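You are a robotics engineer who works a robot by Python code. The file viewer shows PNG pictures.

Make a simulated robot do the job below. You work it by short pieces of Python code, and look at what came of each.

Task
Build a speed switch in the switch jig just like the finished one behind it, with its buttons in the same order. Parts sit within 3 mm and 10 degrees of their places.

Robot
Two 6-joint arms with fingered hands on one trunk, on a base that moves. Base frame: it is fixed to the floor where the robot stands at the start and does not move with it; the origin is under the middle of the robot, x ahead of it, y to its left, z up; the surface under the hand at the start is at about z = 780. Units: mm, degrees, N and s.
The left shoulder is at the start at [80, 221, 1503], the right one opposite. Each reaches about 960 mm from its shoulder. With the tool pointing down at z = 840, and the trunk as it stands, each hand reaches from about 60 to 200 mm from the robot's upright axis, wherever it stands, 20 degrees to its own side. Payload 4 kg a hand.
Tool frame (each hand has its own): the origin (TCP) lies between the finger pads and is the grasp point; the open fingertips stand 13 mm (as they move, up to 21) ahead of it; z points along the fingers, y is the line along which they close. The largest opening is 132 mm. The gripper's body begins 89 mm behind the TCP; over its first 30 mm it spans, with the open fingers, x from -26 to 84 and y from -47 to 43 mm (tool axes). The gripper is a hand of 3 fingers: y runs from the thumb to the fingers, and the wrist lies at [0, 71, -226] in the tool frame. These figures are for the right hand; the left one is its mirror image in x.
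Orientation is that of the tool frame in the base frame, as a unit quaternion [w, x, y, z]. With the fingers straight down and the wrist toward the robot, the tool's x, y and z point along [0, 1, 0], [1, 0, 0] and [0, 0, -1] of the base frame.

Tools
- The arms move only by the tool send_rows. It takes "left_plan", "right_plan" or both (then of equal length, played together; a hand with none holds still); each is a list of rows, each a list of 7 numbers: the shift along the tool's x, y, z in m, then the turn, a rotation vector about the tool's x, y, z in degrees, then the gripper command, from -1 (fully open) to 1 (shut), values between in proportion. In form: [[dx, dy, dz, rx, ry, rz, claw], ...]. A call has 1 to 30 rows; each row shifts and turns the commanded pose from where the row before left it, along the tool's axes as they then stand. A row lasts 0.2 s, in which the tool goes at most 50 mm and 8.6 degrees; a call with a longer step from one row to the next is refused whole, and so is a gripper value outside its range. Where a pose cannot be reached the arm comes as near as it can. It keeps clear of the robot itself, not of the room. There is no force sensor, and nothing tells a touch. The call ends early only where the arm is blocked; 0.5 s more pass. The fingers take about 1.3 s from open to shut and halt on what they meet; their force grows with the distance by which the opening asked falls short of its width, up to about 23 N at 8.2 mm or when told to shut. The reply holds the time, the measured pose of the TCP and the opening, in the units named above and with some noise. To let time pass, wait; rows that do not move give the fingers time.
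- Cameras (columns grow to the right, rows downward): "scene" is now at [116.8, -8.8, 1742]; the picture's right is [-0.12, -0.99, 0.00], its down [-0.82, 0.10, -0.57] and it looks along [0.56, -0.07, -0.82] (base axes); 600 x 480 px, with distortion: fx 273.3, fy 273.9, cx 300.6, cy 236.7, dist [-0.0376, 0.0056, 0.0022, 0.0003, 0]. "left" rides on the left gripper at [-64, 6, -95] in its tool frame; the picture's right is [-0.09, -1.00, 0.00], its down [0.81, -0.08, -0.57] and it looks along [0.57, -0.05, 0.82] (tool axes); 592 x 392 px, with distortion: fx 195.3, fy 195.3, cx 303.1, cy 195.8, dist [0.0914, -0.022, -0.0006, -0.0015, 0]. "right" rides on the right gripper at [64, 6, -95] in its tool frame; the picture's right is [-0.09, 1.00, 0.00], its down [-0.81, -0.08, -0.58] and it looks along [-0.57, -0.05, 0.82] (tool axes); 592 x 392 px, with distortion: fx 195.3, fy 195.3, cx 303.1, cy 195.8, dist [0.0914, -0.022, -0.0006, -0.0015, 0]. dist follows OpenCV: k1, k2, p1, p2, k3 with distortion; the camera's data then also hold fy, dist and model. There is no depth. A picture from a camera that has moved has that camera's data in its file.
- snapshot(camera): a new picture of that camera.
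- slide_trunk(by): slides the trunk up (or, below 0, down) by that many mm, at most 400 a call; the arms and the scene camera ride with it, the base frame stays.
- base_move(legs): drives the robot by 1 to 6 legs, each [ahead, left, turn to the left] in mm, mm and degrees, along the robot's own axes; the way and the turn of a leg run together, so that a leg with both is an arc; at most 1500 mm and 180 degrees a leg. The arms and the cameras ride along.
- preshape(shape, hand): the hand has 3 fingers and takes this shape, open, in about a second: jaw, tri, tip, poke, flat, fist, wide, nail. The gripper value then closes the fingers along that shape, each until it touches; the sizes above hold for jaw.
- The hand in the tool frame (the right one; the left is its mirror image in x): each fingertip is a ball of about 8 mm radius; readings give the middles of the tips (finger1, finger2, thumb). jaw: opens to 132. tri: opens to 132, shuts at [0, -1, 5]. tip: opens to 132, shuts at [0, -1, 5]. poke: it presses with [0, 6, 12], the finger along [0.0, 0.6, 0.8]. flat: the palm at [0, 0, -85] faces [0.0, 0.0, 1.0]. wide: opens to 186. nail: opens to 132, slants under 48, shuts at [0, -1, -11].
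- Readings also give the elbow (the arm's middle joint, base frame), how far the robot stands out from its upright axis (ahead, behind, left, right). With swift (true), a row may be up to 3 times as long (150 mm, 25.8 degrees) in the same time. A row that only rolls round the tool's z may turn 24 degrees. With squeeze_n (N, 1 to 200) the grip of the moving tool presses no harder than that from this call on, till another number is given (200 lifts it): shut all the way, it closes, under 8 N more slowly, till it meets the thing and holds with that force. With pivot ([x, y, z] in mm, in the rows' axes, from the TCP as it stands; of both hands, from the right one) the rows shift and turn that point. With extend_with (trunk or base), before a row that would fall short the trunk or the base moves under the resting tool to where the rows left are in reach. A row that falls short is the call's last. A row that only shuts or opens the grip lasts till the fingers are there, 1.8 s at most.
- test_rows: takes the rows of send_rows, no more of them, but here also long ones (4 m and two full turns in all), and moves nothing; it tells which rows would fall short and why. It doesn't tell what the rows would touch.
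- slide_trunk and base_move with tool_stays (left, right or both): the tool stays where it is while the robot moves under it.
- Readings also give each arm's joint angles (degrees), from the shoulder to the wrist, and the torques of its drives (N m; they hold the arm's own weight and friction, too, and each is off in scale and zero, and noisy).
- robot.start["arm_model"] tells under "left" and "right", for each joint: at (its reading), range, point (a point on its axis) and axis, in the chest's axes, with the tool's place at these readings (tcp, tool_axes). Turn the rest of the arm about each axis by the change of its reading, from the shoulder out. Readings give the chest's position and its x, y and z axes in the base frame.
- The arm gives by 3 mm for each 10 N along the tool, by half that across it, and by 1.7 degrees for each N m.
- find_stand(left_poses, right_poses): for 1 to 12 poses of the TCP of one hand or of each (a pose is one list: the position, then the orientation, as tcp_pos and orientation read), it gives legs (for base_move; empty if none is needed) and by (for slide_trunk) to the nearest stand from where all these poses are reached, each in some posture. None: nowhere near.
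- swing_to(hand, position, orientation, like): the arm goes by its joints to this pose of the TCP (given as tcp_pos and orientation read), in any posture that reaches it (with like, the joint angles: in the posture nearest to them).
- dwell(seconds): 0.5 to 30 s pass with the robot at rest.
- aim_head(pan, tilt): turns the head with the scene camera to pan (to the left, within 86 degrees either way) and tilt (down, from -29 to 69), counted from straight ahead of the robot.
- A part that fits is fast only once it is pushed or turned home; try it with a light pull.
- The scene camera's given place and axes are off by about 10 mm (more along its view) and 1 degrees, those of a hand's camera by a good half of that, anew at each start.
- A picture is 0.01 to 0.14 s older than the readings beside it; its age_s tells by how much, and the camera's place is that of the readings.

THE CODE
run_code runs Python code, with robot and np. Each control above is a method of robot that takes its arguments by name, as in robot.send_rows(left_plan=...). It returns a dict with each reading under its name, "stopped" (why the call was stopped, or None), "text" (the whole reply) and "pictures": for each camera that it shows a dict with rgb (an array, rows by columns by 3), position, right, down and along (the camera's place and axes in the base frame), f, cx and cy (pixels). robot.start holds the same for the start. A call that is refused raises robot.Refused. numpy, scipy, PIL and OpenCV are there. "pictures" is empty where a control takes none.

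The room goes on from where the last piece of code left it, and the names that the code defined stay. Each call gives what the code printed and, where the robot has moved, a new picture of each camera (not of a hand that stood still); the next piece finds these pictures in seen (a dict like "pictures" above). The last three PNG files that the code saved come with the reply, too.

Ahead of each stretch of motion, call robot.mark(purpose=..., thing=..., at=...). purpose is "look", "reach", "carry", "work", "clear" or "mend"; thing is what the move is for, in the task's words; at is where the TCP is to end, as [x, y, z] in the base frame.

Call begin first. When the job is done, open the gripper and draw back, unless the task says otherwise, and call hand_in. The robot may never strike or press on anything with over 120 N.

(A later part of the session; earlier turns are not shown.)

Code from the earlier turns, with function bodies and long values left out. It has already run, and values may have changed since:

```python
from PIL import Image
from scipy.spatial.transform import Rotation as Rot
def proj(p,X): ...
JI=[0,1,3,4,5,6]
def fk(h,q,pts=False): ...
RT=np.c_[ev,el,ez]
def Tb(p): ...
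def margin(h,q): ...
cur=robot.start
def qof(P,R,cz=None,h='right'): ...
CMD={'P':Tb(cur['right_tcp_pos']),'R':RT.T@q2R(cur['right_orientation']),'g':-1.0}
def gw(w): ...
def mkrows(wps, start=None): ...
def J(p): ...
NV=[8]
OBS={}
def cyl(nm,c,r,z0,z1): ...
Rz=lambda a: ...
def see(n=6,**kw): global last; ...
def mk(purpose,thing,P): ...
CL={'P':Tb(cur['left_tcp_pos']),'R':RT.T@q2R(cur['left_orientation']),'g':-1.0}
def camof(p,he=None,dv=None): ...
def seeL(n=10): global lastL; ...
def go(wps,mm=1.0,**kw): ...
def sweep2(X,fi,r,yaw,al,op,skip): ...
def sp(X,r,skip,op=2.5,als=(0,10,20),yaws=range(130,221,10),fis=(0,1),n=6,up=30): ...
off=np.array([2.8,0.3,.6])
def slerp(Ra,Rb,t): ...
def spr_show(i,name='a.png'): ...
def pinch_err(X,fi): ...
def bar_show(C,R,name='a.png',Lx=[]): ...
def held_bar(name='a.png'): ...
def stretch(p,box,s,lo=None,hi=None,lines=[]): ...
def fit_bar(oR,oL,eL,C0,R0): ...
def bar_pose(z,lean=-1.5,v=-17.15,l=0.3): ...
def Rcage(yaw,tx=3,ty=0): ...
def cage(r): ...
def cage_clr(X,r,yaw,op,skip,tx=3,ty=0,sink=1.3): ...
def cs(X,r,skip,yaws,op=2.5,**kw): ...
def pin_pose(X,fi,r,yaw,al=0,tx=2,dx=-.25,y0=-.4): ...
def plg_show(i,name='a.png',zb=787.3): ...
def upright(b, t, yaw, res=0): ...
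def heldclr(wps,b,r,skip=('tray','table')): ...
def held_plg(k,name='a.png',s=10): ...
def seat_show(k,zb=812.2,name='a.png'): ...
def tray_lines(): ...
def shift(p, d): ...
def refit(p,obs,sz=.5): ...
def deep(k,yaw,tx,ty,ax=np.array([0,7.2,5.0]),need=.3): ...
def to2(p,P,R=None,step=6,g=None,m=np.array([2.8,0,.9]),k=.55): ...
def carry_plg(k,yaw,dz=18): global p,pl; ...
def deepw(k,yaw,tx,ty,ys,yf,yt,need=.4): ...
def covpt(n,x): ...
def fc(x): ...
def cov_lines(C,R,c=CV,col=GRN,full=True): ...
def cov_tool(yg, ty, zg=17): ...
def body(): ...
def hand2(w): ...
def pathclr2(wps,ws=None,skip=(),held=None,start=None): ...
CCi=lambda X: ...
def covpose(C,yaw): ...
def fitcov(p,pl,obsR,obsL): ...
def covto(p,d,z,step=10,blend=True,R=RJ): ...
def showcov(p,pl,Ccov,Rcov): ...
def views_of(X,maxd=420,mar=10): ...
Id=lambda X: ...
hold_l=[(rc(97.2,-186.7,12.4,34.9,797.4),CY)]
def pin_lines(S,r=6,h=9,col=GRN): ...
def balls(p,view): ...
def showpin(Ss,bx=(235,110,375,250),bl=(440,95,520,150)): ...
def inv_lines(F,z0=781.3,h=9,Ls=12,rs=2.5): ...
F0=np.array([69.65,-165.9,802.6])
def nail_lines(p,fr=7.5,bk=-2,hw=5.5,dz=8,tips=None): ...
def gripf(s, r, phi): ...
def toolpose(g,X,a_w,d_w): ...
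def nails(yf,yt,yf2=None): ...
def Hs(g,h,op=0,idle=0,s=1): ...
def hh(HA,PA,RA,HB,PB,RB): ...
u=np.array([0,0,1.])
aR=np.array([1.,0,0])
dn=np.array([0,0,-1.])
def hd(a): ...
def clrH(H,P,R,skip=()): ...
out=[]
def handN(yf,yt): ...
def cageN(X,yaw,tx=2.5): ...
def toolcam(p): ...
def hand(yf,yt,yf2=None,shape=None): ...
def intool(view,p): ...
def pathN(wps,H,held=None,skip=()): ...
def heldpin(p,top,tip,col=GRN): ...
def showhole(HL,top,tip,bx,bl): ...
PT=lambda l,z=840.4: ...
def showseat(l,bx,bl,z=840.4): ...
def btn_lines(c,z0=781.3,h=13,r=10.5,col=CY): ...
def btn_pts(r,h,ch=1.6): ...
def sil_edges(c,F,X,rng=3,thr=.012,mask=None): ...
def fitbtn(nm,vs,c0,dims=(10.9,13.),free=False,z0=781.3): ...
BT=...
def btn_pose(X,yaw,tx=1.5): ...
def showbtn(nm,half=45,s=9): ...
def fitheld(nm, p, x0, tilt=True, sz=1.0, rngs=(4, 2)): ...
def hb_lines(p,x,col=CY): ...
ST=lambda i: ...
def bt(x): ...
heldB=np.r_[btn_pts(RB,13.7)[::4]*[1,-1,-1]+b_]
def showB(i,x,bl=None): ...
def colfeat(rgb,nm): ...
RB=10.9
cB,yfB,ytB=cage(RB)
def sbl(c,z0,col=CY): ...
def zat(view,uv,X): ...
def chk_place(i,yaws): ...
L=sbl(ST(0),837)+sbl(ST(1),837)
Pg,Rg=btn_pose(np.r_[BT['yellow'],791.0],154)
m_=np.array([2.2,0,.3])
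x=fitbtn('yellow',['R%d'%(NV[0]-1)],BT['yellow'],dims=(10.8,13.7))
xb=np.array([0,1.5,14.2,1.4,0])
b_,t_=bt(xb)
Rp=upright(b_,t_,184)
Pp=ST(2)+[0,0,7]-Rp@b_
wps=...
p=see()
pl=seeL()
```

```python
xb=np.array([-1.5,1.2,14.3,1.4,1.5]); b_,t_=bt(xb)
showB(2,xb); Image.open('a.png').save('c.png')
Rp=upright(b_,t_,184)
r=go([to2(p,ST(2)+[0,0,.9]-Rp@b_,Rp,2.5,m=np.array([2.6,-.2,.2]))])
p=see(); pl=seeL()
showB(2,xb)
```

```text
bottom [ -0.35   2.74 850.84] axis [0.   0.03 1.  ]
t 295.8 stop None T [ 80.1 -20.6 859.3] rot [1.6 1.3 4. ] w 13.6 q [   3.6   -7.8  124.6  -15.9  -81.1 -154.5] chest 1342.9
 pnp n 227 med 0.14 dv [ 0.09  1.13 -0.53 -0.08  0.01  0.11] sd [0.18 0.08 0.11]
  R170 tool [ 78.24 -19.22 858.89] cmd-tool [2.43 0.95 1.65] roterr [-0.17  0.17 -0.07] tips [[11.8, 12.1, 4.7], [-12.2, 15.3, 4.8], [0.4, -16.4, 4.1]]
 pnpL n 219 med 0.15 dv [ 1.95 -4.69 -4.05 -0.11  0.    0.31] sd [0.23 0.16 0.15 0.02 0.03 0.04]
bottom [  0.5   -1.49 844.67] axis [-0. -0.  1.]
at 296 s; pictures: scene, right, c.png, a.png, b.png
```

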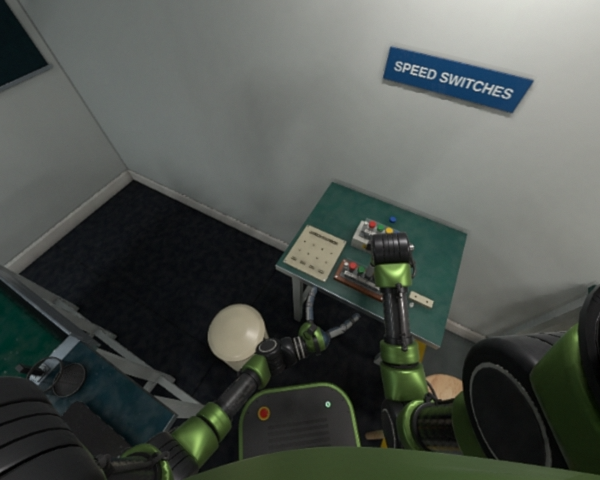

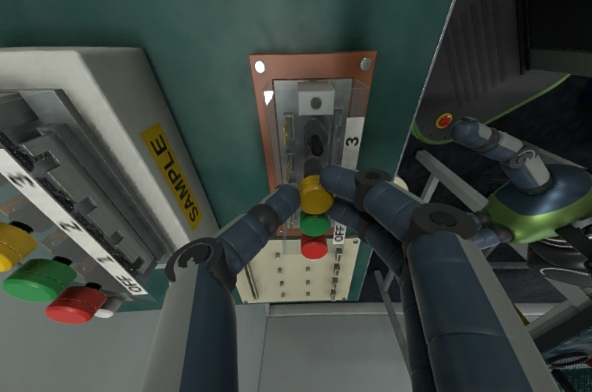

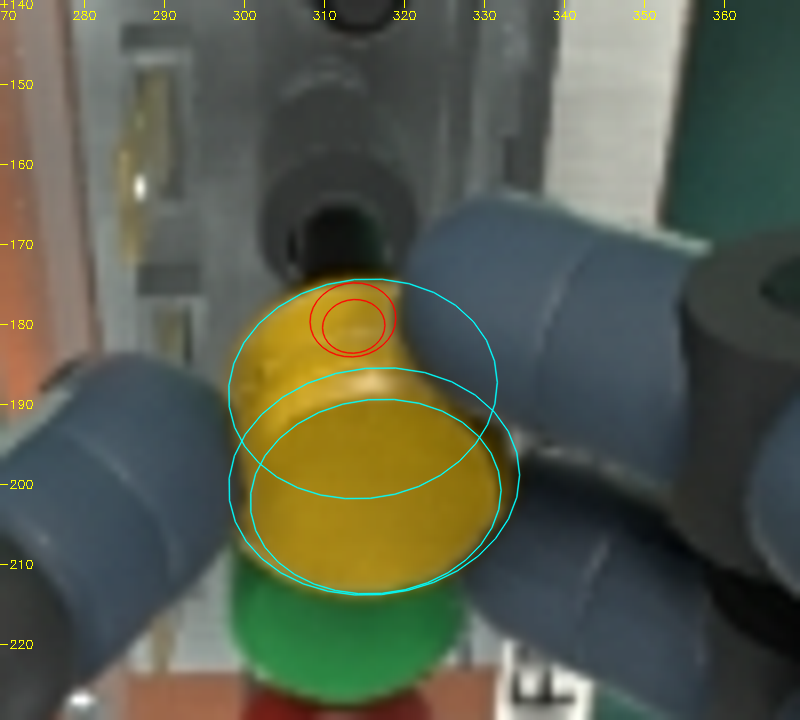

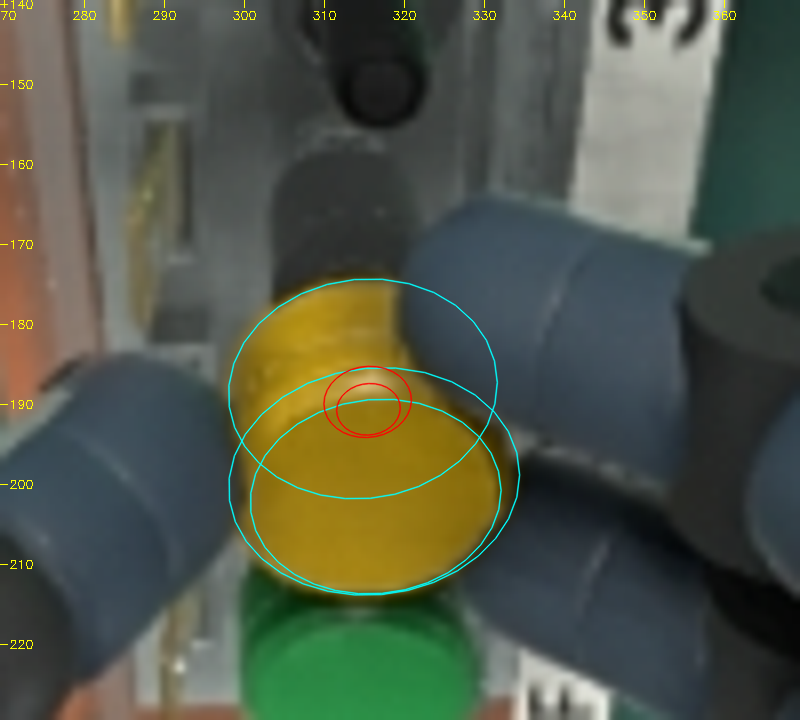

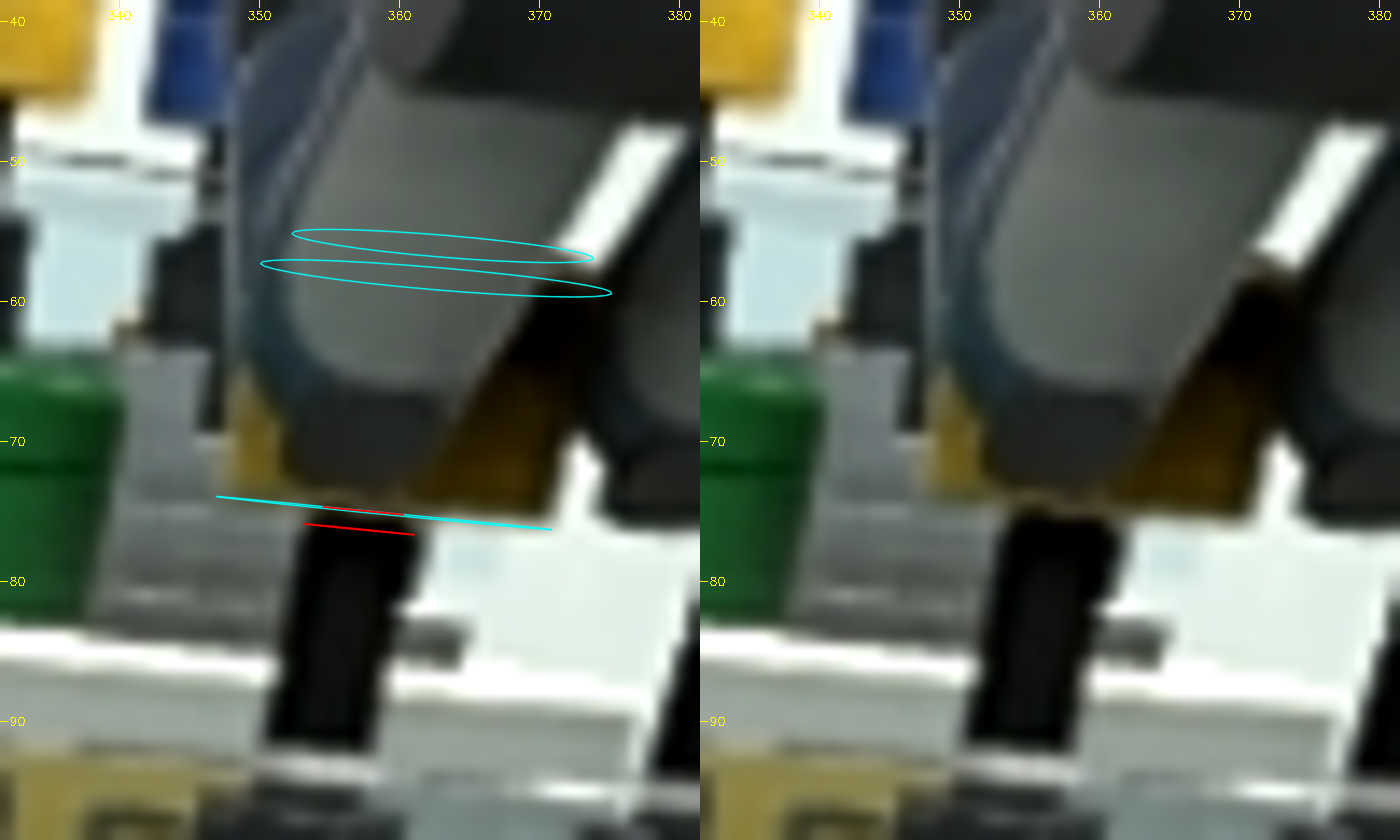

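```python
P1=CMD['P']+[-.3,1.0,0]
r=go([(P1,None,None,3),(P1+[0,0,-2.2],None,None,1.1)])
p=see(); pl=seeL()
showB(2,xb)
```

```text
t 296.7 stop None T [ 78.5 -19.2 856.7] rot [1.6 1.3 4. ] w 13.6 q [   3.3   -7.9  124.4  -16.1  -80.8 -154.2] chest 1342.9
 pnp n 221 med 0.12 dv [ 0.53 -0.78 -0.14 -0.03 -0.01  0.03] sd [0.18 0.09 0.1 ]
  R171 tool [ 77.55 -17.84 857.36] cmd-tool [2.83 0.57 0.98] roterr [-0.11  0.1  -0.01] tips [[11.8, 12.1, 4.7], [-12.2, 15.3, 4.8], [0.4, -16.4, 4.1]]
 pnpL n 210 med 0.15 dv [ 1.93 -4.69 -4.02 -0.11 -0.01  0.3 ] sd [0.23 0.16 0.15 0.02 0.03 0.04]
bottom [ -0.19  -0.1  843.14] axis [-0. -0.  1.]
at 297 s; pictures: scene, a.png, b.png
```

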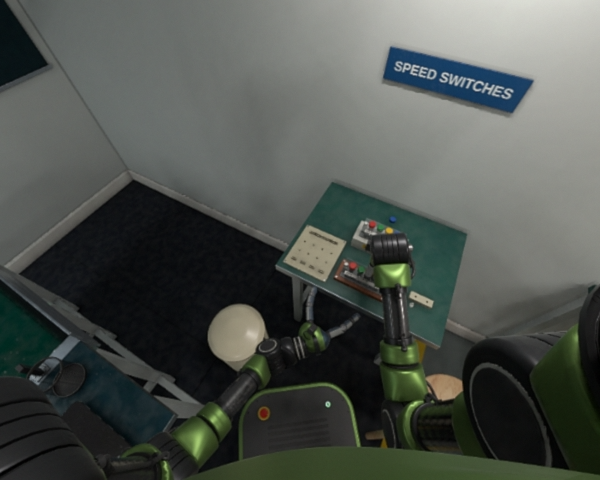

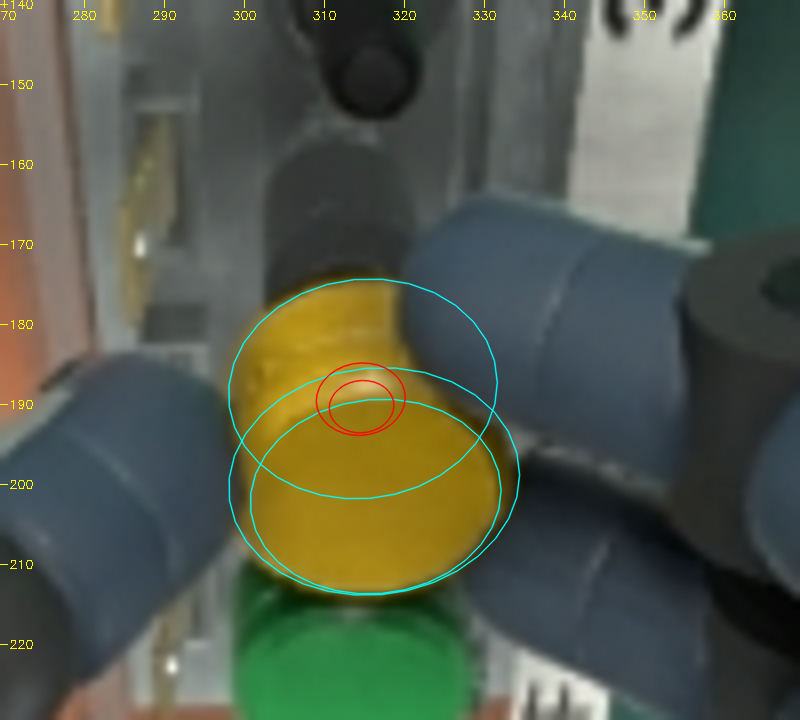

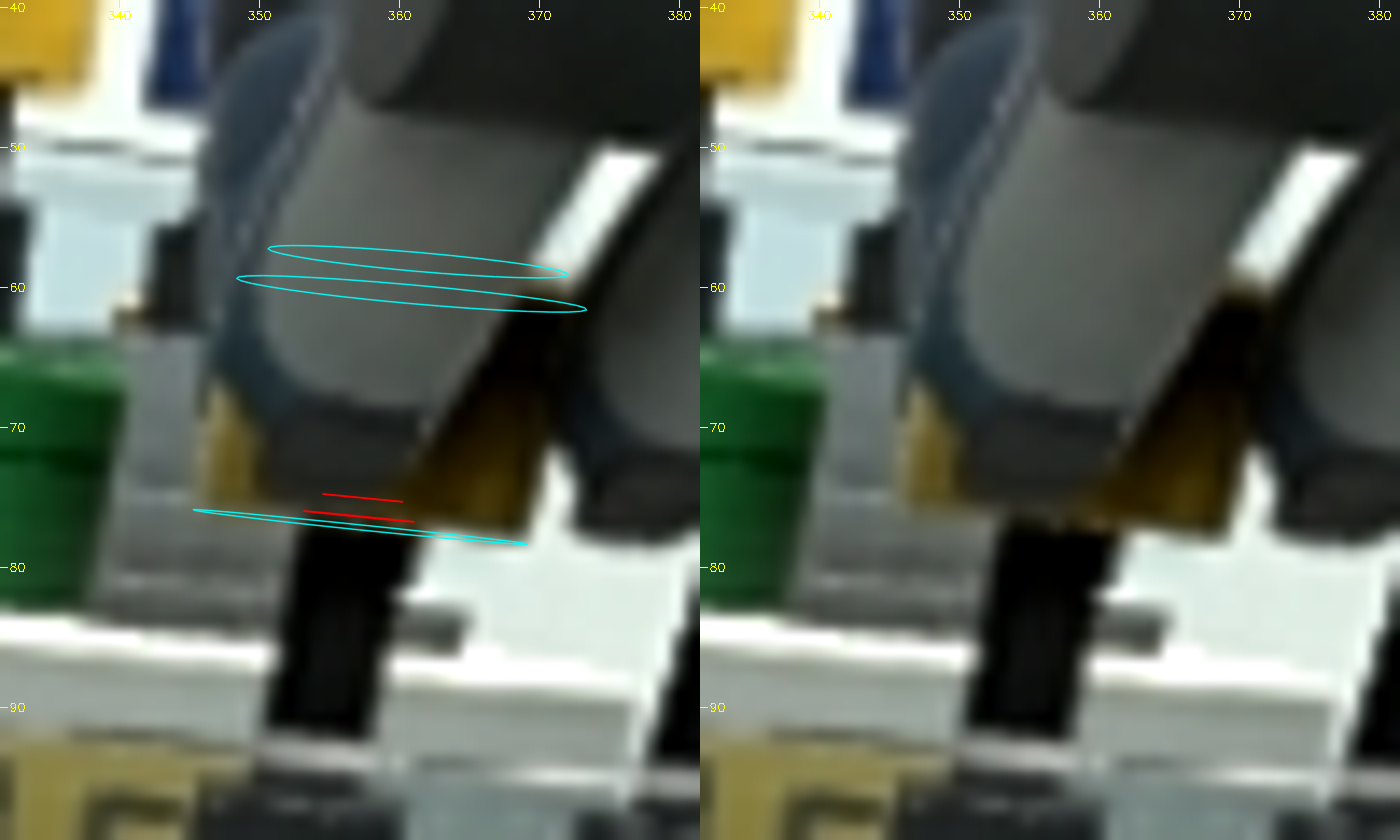

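```python
mk('work','yellow button',CMD['P']-off+[0,0,-7.5])
r=go([(CMD['P']+[0,-.2,-7.8],None,None,1.6)])
p=see(); pl=seeL()
showB(2,xb)
```

```text
t 298.1 stop None T [ 79.3 -20.2 851.1] rot [1.6 1.1 4. ] w 13.8 q [   3.4   -8.5  123.6  -16.1  -79.5 -153.8] chest 1343.0
 pnp n 225 med 0.11 dv [-0.11 -0.25  0.59  0.11 -0.    0.08] sd [0.17 0.07 0.1 ]
  R172 tool [ 77.23 -18.66 850.24] cmd-tool [3.15 1.19 0.31] roterr [ 0.01  0.06 -0.07] tips [[11.8, 12.1, 4.7], [-12.2, 15.3, 4.8], [0.4, -16.4, 4.1]]
 pnpL n 206 med 0.15 dv [ 1.86 -4.68 -4.03 -0.11 -0.02  0.3 ] sd [0.24 0.16 0.15 0.02 0.03 0.04]
bottom [ -0.49  -0.89 836.02] axis [-0. -0.  1.]
at 298 s; pictures: scene, right, a.png, b.png
```

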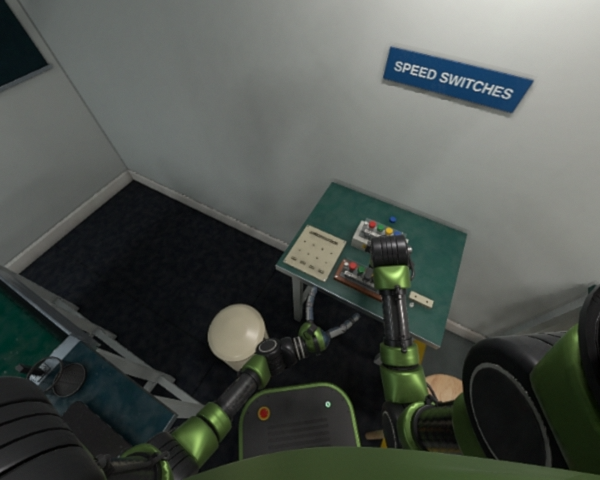

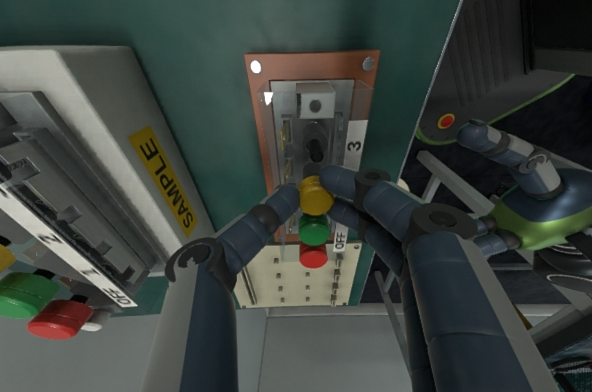

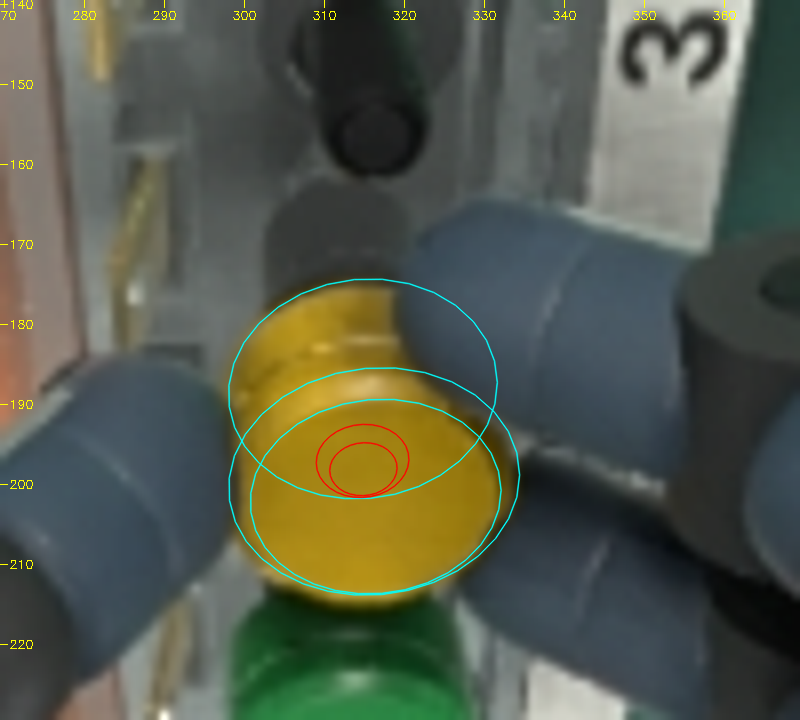

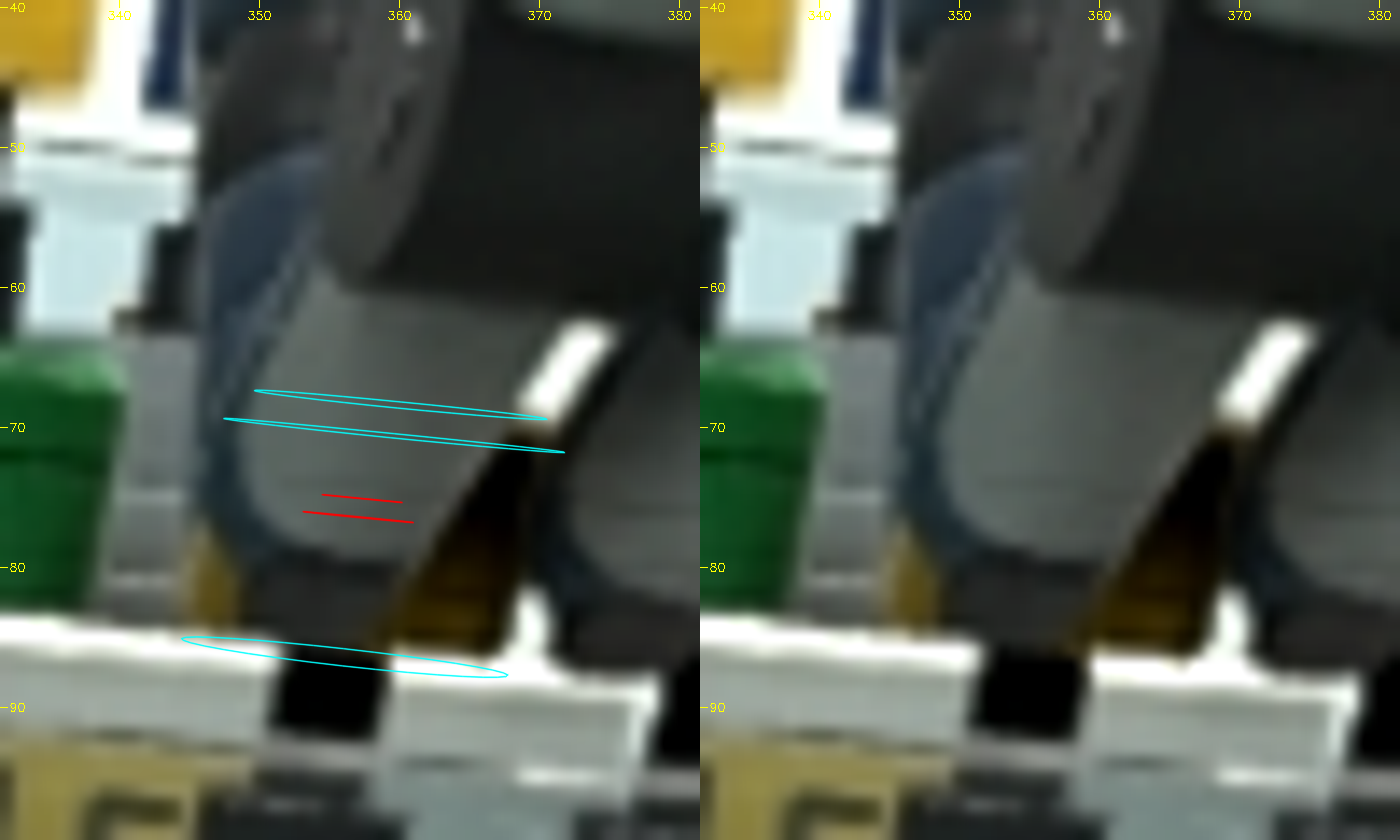

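```python
cyl('jb2',ST(2)[:2],RB,837,851)
from scipy.optimize import minimize
def armS(h,q):
    # spheres of the forearm, table frame
    P,Rt,pts=fk(h,q,True); c=np.array(cur['chest position']); A=np.array(cur['chest axes'])
    e,w=[Tb(c+A.T@x) for x in (pts[2],pts[4])]
    return np.array([np.r_[e+(w-e)*t,50] for t in np.linspace(0,1,7)])
def relpair(sR,sL,sg,gR,gL,xs=-8.3,xh=4.7):
    g1=gripf(sR,2.45,gR); g2=gripf(sL,6,gL); PR,RR=toolpose(g1,xs*u,aR,u); PL_,RL=toolpose(g2,xh*u,Rz(sg)@aR,-u)
    c=min(hh(Hs(g1,'right',o1,i1,sR),PR,RR,Hs(g2,'left',o2,2,sL),PL_,RL) for o1,o2,i1 in ((0,0,5),(0,3,5),(3,0,0)))
    return g1,g2,PR,RR,PL_,RL,c
for gR,gL in ((35,25),(40,20),(40,30),(45,20),(45,30),(50,20),(50,30),(45,40)):
    print(gR,gL,[(sg,round(relpair(1,-1,sg,gR,gL)[-1],1)) for sg in (-110,-100,-90,-80,-70,80,90,100,110)])
def evalHO(x,rel,pr=False):
    g1,g2,PR,RR,PL_,RL,c=rel; X=x[:3]; Rw=Rot.from_rotvec(x[3:]).as_matrix()
    qR=qof(X+Rw@PR,Rw@RR); qL=qof(X+Rw@PL_,Rw@RL,h='left'); mR=margin('right',qR); mL=margin('left',qL)
    if min(mR,mL)<-50: return 1e3
    cR=clrH(Hs(g1,'right',3,0,1),X+Rw@PR,Rw@RR); cL=clrH(Hs(g2,'left',3,0,-1),X+Rw@PL_,Rw@RL)
    if pr: print('X',X.round(0),'u',(Rw@u).round(2),'m',round(mR),round(mL),cR,cL,'qR',qR[JI].round(0),'qL',qL[JI].round(0),'zR',(Rw@RR[:,2]).round(2),'zL',(Rw@RL[:,2]).round(2))
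    return 3*max(0,15-mR)+3*max(0,15-mL)+3*max(0,18-cR[0])+3*max(0,18-cL[0])+.3*(X[2]-800)+.5*max(0,90-X[0])+.03*abs(qL[6]+100)+.03*abs(qR[6]+30)
HO={}
for key in ((1,-1,-90,45,30),(1,-1,-90,45,20),(1,-1,-90,40,30)):
    rel=relpair(*key)
    b0=[o for o in out if o[1][:5]==(1,-1,-90,45,30)][0][2][0]
    for X0 in ((105,-38,890),(120,-130,870),(120,120,880)):
        s=minimize(lambda y:evalHO(y*np.r_[100,100,100,1,1,1],rel),np.r_[np.array(X0)/100,Rot.from_matrix(b0[2]).as_rotvec()],method='Nelder-Mead',options=dict(maxfev=500,initial_simplex=np.r_[np.array(X0)/100,Rot.from_matrix(b0[2]).as_rotvec()]+np.r_[np.zeros((1,6)),np.eye(6)*.2]))
        x=s.x*np.r_[100,100,100,1,1,1]; print(key,round(rel[-1],1),round(s.fun,1),end=' '); evalHO(x,rel,True); HO[key,X0]=x
```

```text
35 25 [(-110, np.float64(0.9)), (-100, np.float64(2.2)), (-90, np.float64(2.7)), (-80, np.float64(1.2)), (-70, np.float64(1.7)), (80, np.float64(2.1)), (90, np.float64(2.2)), (100, np.float64(2.5)), (110, np.float64(1.9))]
40 20 [(-110, np.float64(1.2)), (-100, np.float64(2.5)), (-90, np.float64(3.5)), (-80, np.float64(2.8)), (-70, np.float64(2.1)), (80, np.float64(1.7)), (90, np.float64(1.0)), (100, np.float64(1.6)), (110, np.float64(1.7))]
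40 30 [(-110, np.float64(1.2)), (-100, np.float64(2.5)), (-90, np.float64(3.9)), (-80, np.float64(2.6)), (-70, np.float64(2.5)), (80, np.float64(2.4)), (90, np.float64(3.5)), (100, np.float64(3.6)), (110, np.float64(2.1))]
45 20 [(-110, np.float64(1.6)), (-100, np.float64(2.8)), (-90, np.float64(4.2)), (-80, np.float64(3.6)), (-70, np.float64(2.1)), (80, np.float64(1.9)), (90, np.float64(1.1)), (100, np.float64(1.8)), (110, np.float64(1.6))]
45 30 [(-110, np.float64(1.6)), (-100, np.float64(2.8)), (-90, np.float64(4.2)), (-80, np.float64(3.9)), (-70, np.float64(2.5)), (80, np.float64(2.8)), (90, np.float64(3.7)), (100, np.float64(3.6)), (110, np.float64(2.1))]
50 20 [(-110, np.float64(2.1)), (-100, np.float64(3.3)), (-90, np.float64(4.6)), (-80, np.float64(3.6)), (-70, np.float64(2.1)), (80, np.float64(1.5)), (90, np.float64(1.4)), (100, np.float64(1.8)), (110, np.float64(1.3))]
50 30 [(-110, np.float64(2.1)), (-100, np.float64(3.3)), (-90, np.float64(4.6)), (-80, np.float64(4.0)), (-70, np.float64(2.5)), (80, np.float64(3.2)), (90, np.float64(3.9)), (100, np.float64(3.7)), (110, np.float64(1.9))]
45 40 [(-110, np.float64(1.6)), (-100, np.float64(2.8)), (-90, np.float64(4.2)), (-80, np.float64(4.5)), (-70, np.float64(3.2)), (80, np.float64(2.8)), (90, np.float64(4.2)), (100, np.float64(4.3)), (110, np.float64(1.9))]
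(1, -1, -90, 45, 30) 4.2 22.2 X [151. -27. 870.] u [0.35 0.69 0.64] m 15 31 (18.0, 'f0s') (18.0, 'ped') qR [  46.   -8.   85.   98. -100.    6.] qL [-36.  48.  33.  25. -73. -97.] zR [ 0.65  0.76 -0.06] zL [ 0.07 -0.9  -0.43]
(1, -1, -90, 45, 30) 4.2 22.3 X [101. -91. 870.] u [0.57 0.53 0.63] m 15 15 (19.8, 'jcover') (18.0, 'jcover') qR [  59.  -21.   95.  101. -100.   12.] qL [ -43.   57.   17.   21.  -76. -101.] zR [ 0.79  0.61 -0.1 ] zL [-0.19 -0.85 -0.49]
(1, -1, -90, 45, 30) 4.2 17.6 X [126. 137. 850.] u [0.19 0.94 0.28] m 18 15 (18.0, 'jb1') (18.0, 'tpega2') qR [ 21.   3.  84.  87. -97.  42.] qL [-18.  51.  17.  37. -82. -87.] zR [ 0.16  0.86 -0.48] zL [ 0.32 -0.91 -0.25]
(1, -1, -90, 45, 20) 4.2 24.6 X [129.   5. 877.] u [0.23 0.89 0.39] m 15 28 (18.0, 'jb1') (27.1, 'jcover') qR [  41.  -11.  100.   81. -100.   14.] qL [ -30.   47.   30.   40.  -74. -107.] zR [ 0.56  0.78 -0.29] zL [ 0.06 -0.98 -0.21]
(1, -1, -90, 45, 20) 4.2 1000.0 (1, -1, -90, 45, 20) 4.2 1000.0 (1, -1, -90, 40, 30) 3.9 24.3 X [124.  36. 875.] u [0.39 0.84 0.37] m 23 15 (18.0, 'jps3') (18.0, 'jcover') qR [ 35. -12.  99.  89. -92.  22.] qL [ -27.   52.   17.   40.  -77. -104.] zR [ 0.55  0.78 -0.29] zL [ 0.08 -0.98 -0.2 ]
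(1, -1, -90, 40, 30) 3.9 23.8 X [100. -87. 876.] u [0.58 0.52 0.63] m 15 15 (18.0, 'jcover') (22.8, 'jcover') qR [  57.  -21.   92.  105. -100.    7.] qL [ -43.   58.   17.   21.  -77. -102.] zR [ 0.8   0.6  -0.02] zL [-0.21 -0.84 -0.49]
(1, -1, -90, 40, 30) 3.9 23.6 X [145. 109. 870.] u [0.25 0.9  0.36] m 15 15 (18.0, 'jb2') (38.3, 'tpegb1') qR [  27.    4.   79.   97. -100.   36.] qL [-23.  54.  17.  31. -83. -83.] zR [ 0.21  0.92 -0.32] zL [ 0.26 -0.9  -0.35]
at 298 s; pictures: none, as the robot has not moved
```

```python
rel=relpair(1,-1,-90,45,30); xh=HO[(1,-1,-90,45,30),(120,120,880)]
def hoposes(x,rel):
    g1,g2,PR,RR,PL_,RL,c=rel; X=x[:3]; Rw=Rot.from_rotvec(x[3:]).as_matrix()
    return (X+Rw@PR,Rw@RR),(X+Rw@PL_,Rw@RL),Rw@u
(PRh,RRh),(PLh,RLh),uw=hoposes(xh,rel)
big=(1e4,1e3)
wR=[(CMD['P']+[0,0,60],None,gw(30))+big,(PRh+[0,-60,60],RRh,1)+big,(PRh,None,None)+big,(None,None,None)+big,(None,None,None)+big,(None,None,None)+big]
wL=[(CL['P']+[-50,0,0],None,None)+big,(CL['P']+[-50,100,110],None,gw(16))+big,(PLh+uw*80+[0,0,30],RLh,None)+big,(PLh+uw*30,None,None)+big,(PLh+uw*10,None,None)+big,(PLh,None,None)+big]
rR,pR,eR=mkrows(wR); rL,pL,eL=mkrows(wL,CL)
t=robot.test_rows(left_plan=rL,right_plan=rR); print(t['text'][:1500])
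```

```text
left hand would fall short: row 3 (row 3: the arm is stretched; short by 3.0 mm and 1.0 degrees; another posture of the arm reaches the last pose; with extend_with the robot looks for a place from which the rows are in reach)
right hand would fall short: row 2, 3, 4, 5, 6 (row 2: joint 6 at its end (1 is at the shoulder); short by 73.0 mm and 114.0 degrees; another posture of the arm reaches the last pose; with extend_with the robot looks for a place from which the rows are in reach)
left fingertips at the last pose, as now bent (base frame): [[817.0, 95.0, 922.0], [840.0, 96.0, 915.0], [785.0, 134.0, 781.0]]
right fingertips at the last pose, as now bent (base frame): [[805.0, 96.0, 844.0], [789.0, 94.0, 826.0], [781.0, 114.0, 850.0]]
at 298 s; pictures: scene
```

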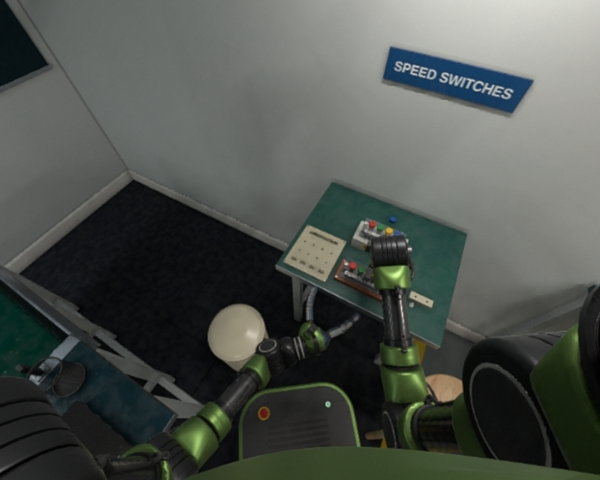

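```python
def poseofq(h,q):
    P,Rt=fk(h,q); c=np.array(cur['chest position']); A=np.array(cur['chest axes'])
    return Tb(c+A.T@P),RT.T@A.T@Rt
def jpath(h,A,B_,n):
    qa,qb=qof(*A,h=h),qof(*B_,h=h); return [poseofq(h,qa+(qb-qa)*t) for t in np.linspace(0,1,n+1)[1:]]
g1=rel[0]; Xs=np.r_[F0[:2],790.8+8.3]
Pk,Rk=toolpose(g1,Xs,hd(100),dn); print(Pk,qof(Pk,Rk).round(0))
up=np.array([0,0,1.])
wR=[(CMD['P']+[0,0,60],None,gw(30))+big]+[(P,R,None)+big for P,R in jpath('right',(CMD['P']+[0,0,60],CMD['R']),(Pk+80*up,Rk),3)]+[(P,R,1)+big for P,R in jpath('right',(Pk+80*up,Rk),(PRh+30*up,RRh),3)]+[(PRh,RRh,None)+big]+[(None,None,None)+big]*3
A=(CL['P']+[-50,60,110],CL['R'])
wL=[(CL['P']+[-50,0,0],None,None)+big,(A[0],None,gw(16))+big]+[(P,R,None)+big for P,R in jpath('left',A,(PLh+uw*40,RLh),3)]+[(None,None,None)+big]*3+[(PLh+uw*20,None,None)+big,(PLh+uw*8,None,None)+big,(PLh,None,None)+big]
rR,pR,eR=mkrows(wR); rL,pL,eL=mkrows(wL,CL); print(len(rR),len(rL))
try:
    t=robot.test_rows(left_plan=rL,right_plan=rR); print(t['text'][:1500])
except robot.Refused as e: print(e)
```

```text
[  70.83 -169.25  805.76] [ 17. -29.   0. 125. -35. -83. -34.]
Traceback (most recent call last):
  File "code267", line 11, in <module>
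    wL=[(CL['P']+[-50,0,0],None,None)+big,(A[0],None,gw(16))+big]+[(P,R,None)+big for P,R in jpath('left',A,(PLh+uw*40,RLh),3)]+[(None,None,None)+big]*3+[(PLh+uw*20,None,None)+big,(PLh+uw*8,None,None)+big,(PLh,None,None)+big]
                                                                                             ~~~~~^^^^^^^^^^^^^^^^^^^^^^^^^^^^
  File "code267", line 5, in jpath
    qa,qb=qof(*A,h=h),qof(*B_,h=h); return [poseofq(h,qa+(qb-qa)*t) for t in np.linspace(0,1,n+1)[1:]]
                                                          ~~^~~
TypeError: unsupported operand type(s) for -: 'NoneType' and 'float'
at 298 s; pictures: none, as the robot has not moved
```

```python
def evalHO(x,rel,pr=False):
    g1,g2,PR,RR,PL_,RL,c=rel; X=x[:3]; Rw=Rot.from_rotvec(x[3:]).as_matrix()
    qR=qof(X+Rw@PR,Rw@RR); qL=qof(X+Rw@PL_,Rw@RL,h='left'); mR=margin('right',qR); mL=margin('left',qL)
    if min(mR,mL)<-50: return 1e3
    uw=Rw@u
    cR=min(clrH(Hs(g1,'right',3,0,1),X+Rw@PR-uw*k,Rw@RR) for k in (0,20)); cL=clrH(Hs(g2,'left',3,0,-1),X+Rw@PL_,Rw@RL)
    if pr: print('X',X.round(0),'u',uw.round(2),'m',round(mR),round(mL),cR,cL,'qR',qR[JI].round(0),'qL',qL[JI].round(0),'zR',(Rw@RR[:,2]).round(2),'zL',(Rw@RL[:,2]).round(2))
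    return 3*max(0,13-mR)+3*max(0,13-mL)+max(0,32-qL[3])+3*max(0,15-cR[0])+3*max(0,15-cL[0])+.3*(X[2]-800)+.3*max(0,95-X[0])+.02*abs(qL[6]+100)+.02*abs(qR[6]+30)
x00=xh.copy()
for X0 in ((110,137,852),(100,190,850),(105,-60,880),(140,-20,875),(110,60,880)):
    y0=np.r_[np.array(X0)/100,(x00 if X0[1]>50 else HO[(1,-1,-90,45,30),(105,-38,890)])[3:]]
    s=minimize(lambda y:evalHO(y*np.r_[100,100,100,1,1,1],rel),y0,method='Nelder-Mead',options=dict(maxfev=700,initial_simplex=y0+np.r_[np.zeros((1,6)),np.eye(6)*.12]))
    x=s.x*np.r_[100,100,100,1,1,1]; print(round(s.fun,1),end=' '); evalHO(x,rel,True); HO[X0]=x
```

```text
16.4 X [130. 148. 849.] u [0.07 0.96 0.28] m 13 31 (15.0, 'jb2') (15.0, 'tpega2') qR [  20.    8.   79.   85. -102.   37.] qL [-17.  40.  37.  39. -84. -80.] zR [ 0.1   0.87 -0.48] zL [ 0.44 -0.87 -0.22]
16.1 X [100. 199. 847.] u [0.02 0.97 0.24] m 15 23 (15.0, 'jb0') (15.0, 'tpega3') qR [  13.   10.   76.   86. -100.   43.] qL [-11.  36.  44.  38. -92. -75.] zR [-0.02  0.86 -0.51] zL [ 0.48 -0.84 -0.24]
22.7 X [115. -78. 873.] u [0.49 0.59 0.64] m 15 31 (15.0, 'f0s') (19.5, 'jb0') qR [  55.  -18.   93.   99. -100.    6.] qL [ -41.   49.   33.   24.  -77. -101.] zR [ 0.77  0.64 -0.06] zL [-0.1  -0.88 -0.45]
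22.4 X [151. -29. 872.] u [0.36 0.71 0.61] m 13 30 (15.0, 'jps3') (21.4, 'ped') qR [  46.   -8.   86.   97. -102.   11.] qL [-36.  49.  32.  25. -74. -94.] zR [ 0.61  0.79 -0.11] zL [ 0.08 -0.9  -0.42]
20.1 X [148.  62. 863.] u [0.2  0.91 0.37] m 13 31 (15.0, 'jb0') (25.2, 'sample') qR [  32.   -1.   88.   86. -102.   28.] qL [-26.  44.  33.  38. -77. -89.] zR [ 0.34  0.86 -0.38] zL [ 0.29 -0.93 -0.23]
at 298 s; pictures: none, as the robot has not moved
```

```python
xh=HO[(110,137,852)].copy(); xh[2]+=3
(PRh,RRh),(PLh,RLh),uw=hoposes(xh,rel); evalHO(xh,rel,True)
wR=[(CMD['P']+[0,0,60],None,gw(30))+big]+[(P,R,None)+big for P,R in jpath('right',(CMD['P']+[0,0,60],CMD['R']),(Pk+80*up,Rk),3)]+[(P,R,1)+big for P,R in jpath('right',(Pk+80*up,Rk),(PRh-uw*50+40*up,RRh),3)]+[(PRh-uw*k,RRh,None)+big for k in (30,15,7,0)]
A=(CL['P']+[-50,60,110],CL['R'])
wL=[(CL['P']+[-50,0,0],None,None)+big,(A[0],None,gw(16))+big]+[(P,R,None)+big for P,R in jpath('left',A,(PLh+20*up,RLh),3)]+[(PLh,None,None)+big]+[(None,None,None)+big]*5
rR,pR,eR=mkrows(wR); rL,pL,eL=mkrows(wL,CL); print(len(rR),len(rL))
try:
    t=robot.test_rows(left_plan=rL,right_plan=rR); print(t['text'][:1500])
except robot.Refused as e: print(e)
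```

```text
X [130. 148. 852.] u [0.07 0.96 0.28] m 13 31 (17.7, 'jb2') (17.3, 'tpega2') qR [  20.    8.   80.   85. -102.   38.] qL [-17.  39.  38.  39. -84. -80.] zR [ 0.1   0.87 -0.48] zL [ 0.44 -0.87 -0.22]
11 11
right hand would fall short: row 4, 5 (row 4: the arm would meet the robot's body; short by 40.0 mm and 19.0 degrees; another posture of the arm reaches the last pose; with extend_with the robot looks for a place from which the rows are in reach)
left fingertips at the last pose, as now bent (base frame): [[822.0, 107.0, 925.0], [845.0, 111.0, 919.0], [794.0, 139.0, 781.0]]
right fingertips at the last pose, as now bent (base frame): [[814.0, 105.0, 847.0], [800.0, 101.0, 827.0], [788.0, 121.0, 851.0]]
at 298 s; pictures: scene
```

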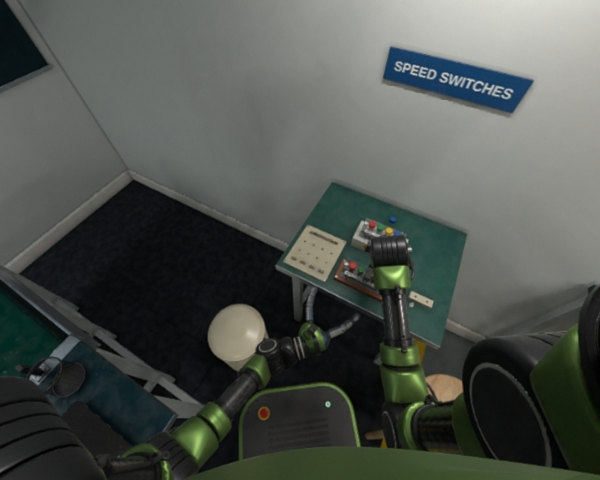

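```python
def testR(wps):
    rR,_,_=mkrows([(P,R,None)+big for P,R in wps])
    try: t=robot.test_rows(right_plan=rR)['text']
    except robot.Refused as e: t=str(e)
    return t.split('\n')[0][:170]
for gam in (35,45):
  for az in (85,100,112,122):
    g=gripf(1,2.45,gam); P,R=toolpose(g,Xs,hd(az),dn); q=qof(P,R)
    S=(CMD['P']+[0,0,40],CMD['R'])
    w=[S]+jpath('right',S,(P+[30,0,40],R),2)+[(P+40*up,R),(P+20*up,R),(P,R)]
    print(gam,az,q[JI].round(0),clrH(Hs(g,'right',3,0,1),P,R,('f0s',)),testR(w))
```

```text
35 85 [  14.  -20.  122.  -34. -107.  -28.] (2.2, 'f0h') every row is in reach
35 100 [ 18. -23. 124. -33. -95. -43.] (2.2, 'f0h') right hand would fall short: row 5, 6 (row 5: the arm would meet the robot's body; short by 18.0 mm and 0.0 degrees; the last pose is in reach with the trunk moved by -50
35 112 [ 23. -25. 126. -30. -86. -57.] (2.2, 'f0h') right hand would fall short: row 4, 5, 6 (row 4: the arm would meet the robot's body; short by 9.0 mm and 0.0 degrees; the last pose is in reach with the trunk moved by -
35 122 [ 28. -26. 126. -25. -79. -70.] (0.1, 'holder') right hand would fall short: row 4, 5, 6 (row 4: the arm would meet the robot's body; short by 11.0 mm and 0.0 degrees; the last pose is in reach with the trunk moved by 
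45 85 [  9. -25. 122. -37. -97. -17.] (2.0, 'f0h') every row is in reach
45 100 [ 17. -29. 125. -35. -83. -34.] (2.0, 'f0h') right hand would fall short: row 3, 4, 5, 6 (row 3: the arm would meet the robot's body; short by 46.0 mm and 25.0 degrees; the last pose is in reach with the trunk moved
45 112 [ 25. -31. 126. -29. -71. -51.] (1.5, 'holder') right hand would fall short: row 3, 4, 5, 6 (row 3: the arm would meet the robot's body; short by 45.0 mm and 25.0 degrees; the last pose is in reach with the trunk moved
45 122 [ 33. -31. 126. -21. -64. -68.] (-0.9, 'holder') right hand would fall short: row 3, 4, 5, 6 (row 3: the arm would meet the robot's body; short by 33.0 mm and 19.0 degrees; the last pose is in reach with the trunk moved
at 298 s; pictures: scene
```

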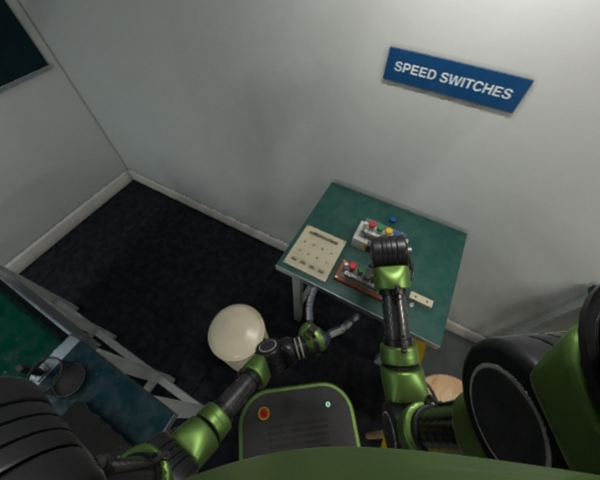

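```python
g1=gripf(1,2.45,45); print(g1)
Pk,Rk=toolpose(g1,Xs,hd(84),dn)
for az in (80,84,88):
    P,R=toolpose(g1,Xs,hd(az),dn); S=(CMD['P']+[0,0,40],CMD['R'])
    print(az,qof(P,R)[JI].round(0),testR([S]+jpath('right',S,(P+[30,0,40],R),2)+[(P+40*up,R),(P+20*up,R),(P+[-6,0,0],R)]))
mk('clear','yellow button',CMD['P']-off+[0,0,20])
r=go([(None,None,gw(26),30)])
S=(CMD['P']+[3,-14,36],CMD['R']); E=(Pk+off+[10,0,58],Rk)
mid=jpath('right',S,E,16)
wps=[(CMD['P']+[0,0,10],None,None,10),(S[0],None,None,15)]+[(P,R,gw(12),50,8.6) for P,R in mid]+[(Pk+off+[0,0,32],Rk,None,15),(Pk+off+[0,0,20],Rk,None,12)]
pathclr2(wps)
print(np.array([P for P,R in mid]).round(0))
```

```text
(array([ 6.2 , -0.01,  4.3 ]), array([0.57, 0.82, 0.  ]), array([ 0.58, -0.4 ,  0.71]), np.float64(8.438420909981392), np.float64(-9.038420909981394))
80 [   8.  -24.  121.  -37. -102.  -12.] every row is in reach
84 [  9. -25. 122. -37. -98. -16.] every row is in reach
88 [ 11. -26. 123. -37. -94. -20.] every row is in reach
t 299.1 stop None T [ 78.6 -20.  848.9] rot [1.6 1.3 4. ] w 27.0 q [   3.4   -8.6  123.5  -16.1  -79.4 -153.8] chest 1342.9
38 clear 4:jb2 12:jb2 24 21 17 15 12:jb2 10:jb2 8:jb2 8:jb2 7:jb2 7:jb2 6:jps3 4:jps3 3:jps3 2:jps3 1:jps3 2:jb2 2:jb2 4:jb2 7:jb2 7:jps3 8:jps3 10:jcover 10:jcover 10:jcover 11:jcover 15 20 28 36 42 41 43 46 33 21 11:f0s
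 margin [18, 16, 14, 19, 19, 19, 19, 19, 19, 19, 19, 19, 19, 19, 19, 18, 18, 18, 18, 18, 18, 17, 17, 16, 15, 15, 14, 14, 13, 12, 12, 11, 10, 10, 9, 11, 12, 14]
[[  75.  -31.  881.]
 [  69.  -31.  876.]
 [  65.  -31.  872.]
 [  63.  -32.  868.]
 [  62.  -34.  865.]
 [  63.  -37.  862.]
 [  65.  -42.  860.]
 [  68.  -49.  858.]
 [  71.  -57.  856.]
 [  75.  -68.  855.]
 [  79.  -80.  855.]
 [  82.  -95.  855.]
 [  84. -111.  856.]
 [  85. -129.  858.]
 [  85. -148.  860.]
 [  82. -169.  864.]]
at 299 s; pictures: scene, right
```

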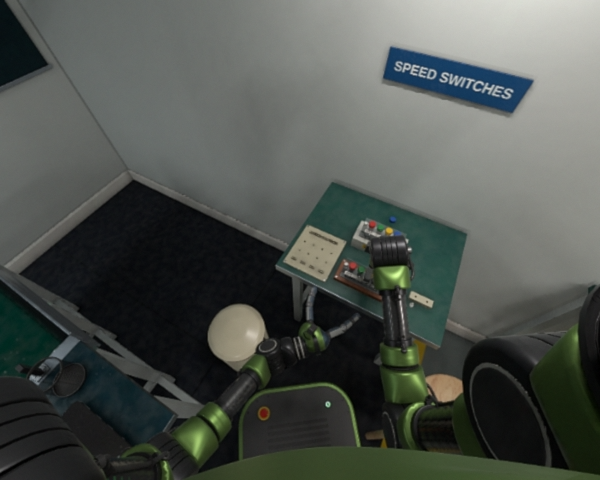

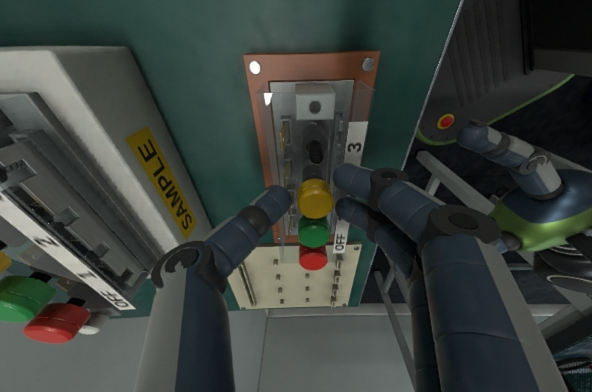

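```python
from scipy.interpolate import PchipInterpolator
def flow(pts,Rs,n,g=None,ts=None,tR=None):
    # n rows along a smooth curve through pts while the orientation runs through Rs
    pts=np.array(pts,float); d=np.r_[0,np.cumsum(np.linalg.norm(np.diff(pts,axis=0),axis=1))]; ts=d/d[-1] if ts is None else ts
    cv=PchipInterpolator(ts,pts); an=np.r_[0,np.cumsum([Rot.from_matrix(a.T@b).magnitude()+1e-9 for a,b in zip(Rs[:-1],Rs[1:])])]; an/=an[-1]
    w=[]
    for t in np.linspace(0,1,n+1)[1:]:
        k=min(np.searchsorted(an,t-1e-9)-1,len(Rs)-2); w.append((cv(t),slerp(Rs[k],Rs[k+1],(t-an[k])/(an[k+1]-an[k])),g,50,8.59))
    return w
S=CMD['P']+[2,-6,28]
print(np.degrees(Rot.from_matrix(CMD['R'].T@Rk).magnitude()))
wps=[(CMD['P']+[0,0,10],None,None,10),(S,None,None,20)]+flow([S,(95,-70,892),(100,-135,880),(88,-166,858),Pk+off+[3,0,36]],[CMD['R'],Rk],17,gw(12))+[(Pk+off+[0,0,22],Rk,None,8)]
pathclr2(wps)
rows,_,_=mkrows(wps); print(robot.test_rows(right_plan=rows)['text'].split('\n')[0])
```

```text
137.81640093403115
21 clear 4:jb2 16 19 24 28 34 38 42 43 45 47 50 54 58 58 50 42 34 25 18 13:f0s
 margin [18, 16, 19, 18, 17, 16, 15, 14, 14, 14, 14, 14, 14, 15, 15, 16, 17, 15, 12, 13, 14]
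every row is in reach
at 299 s; pictures: scene
```

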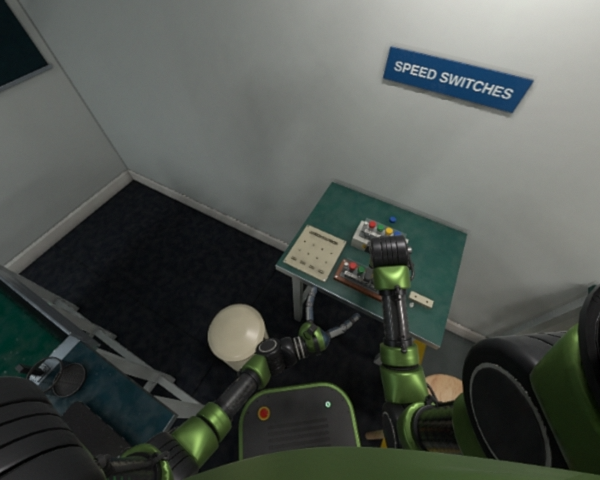

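```python
mk('mend','screw (cover pin) that fell',Pk)
r=go(wps)
p=see(); pl=seeL()
def showF(bx=None,bl=(440,95,520,160)):
    L=inv_lines(F0,h=9.4,Ls=11.9,rs=2.45)+hold_l
    u_=proj(camof(p),F0-[0,0,5]); bx=bx or (int(u_[0]-60),int(u_[1]-50),int(u_[0]+60),int(u_[1]+60))
    Image.fromarray(stretch(p,bx,9,lo=10,hi=200,lines=L+balls(p,p))).save('a.png')
    Image.fromarray(np.concatenate([stretch(pl,bl,11,lo=5,hi=170,lines=L+balls(p,pl)),stretch(pl,bl,11,lo=5,hi=170)],1)).save('b.png')
showF()
L=sum([sbl(ST(i),837) for i in range(3)],[])
Image.fromarray(stretch(pl,(255,40,425,120),8,lines=L)).save('c.png')
```

```text
t 303.9 stop None T [  71.  -171.3  827.3] rot [  47.9  -28.4 -122.1] w 12.0 q [   9.6  -25.3  126.3  -37.7 -100.6  -18.5] chest 1342.5
 pnp n 77 med 0.16 dv [-0.42  0.5   0.89  0.02 -0.13  0.07] sd [0.43 0.18 0.23]
  R173 tool [  70.68 -170.22  828.4 ] cmd-tool [ 1.98  1.08 -0.04] roterr [-0.13  0.03  0.25] tips [[12.1, 13.8, 6.1], [-11.5, 13.7, 4.9], [-0.5, -15.2, 4.1]]
 pnpL n 225 med 0.13 dv [ 1.85 -4.83 -3.91 -0.11 -0.03  0.29] sd [0.23 0.16 0.14 0.02 0.03 0.04]
at 304 s; pictures: scene, right, a.png, b.png, c.png
```

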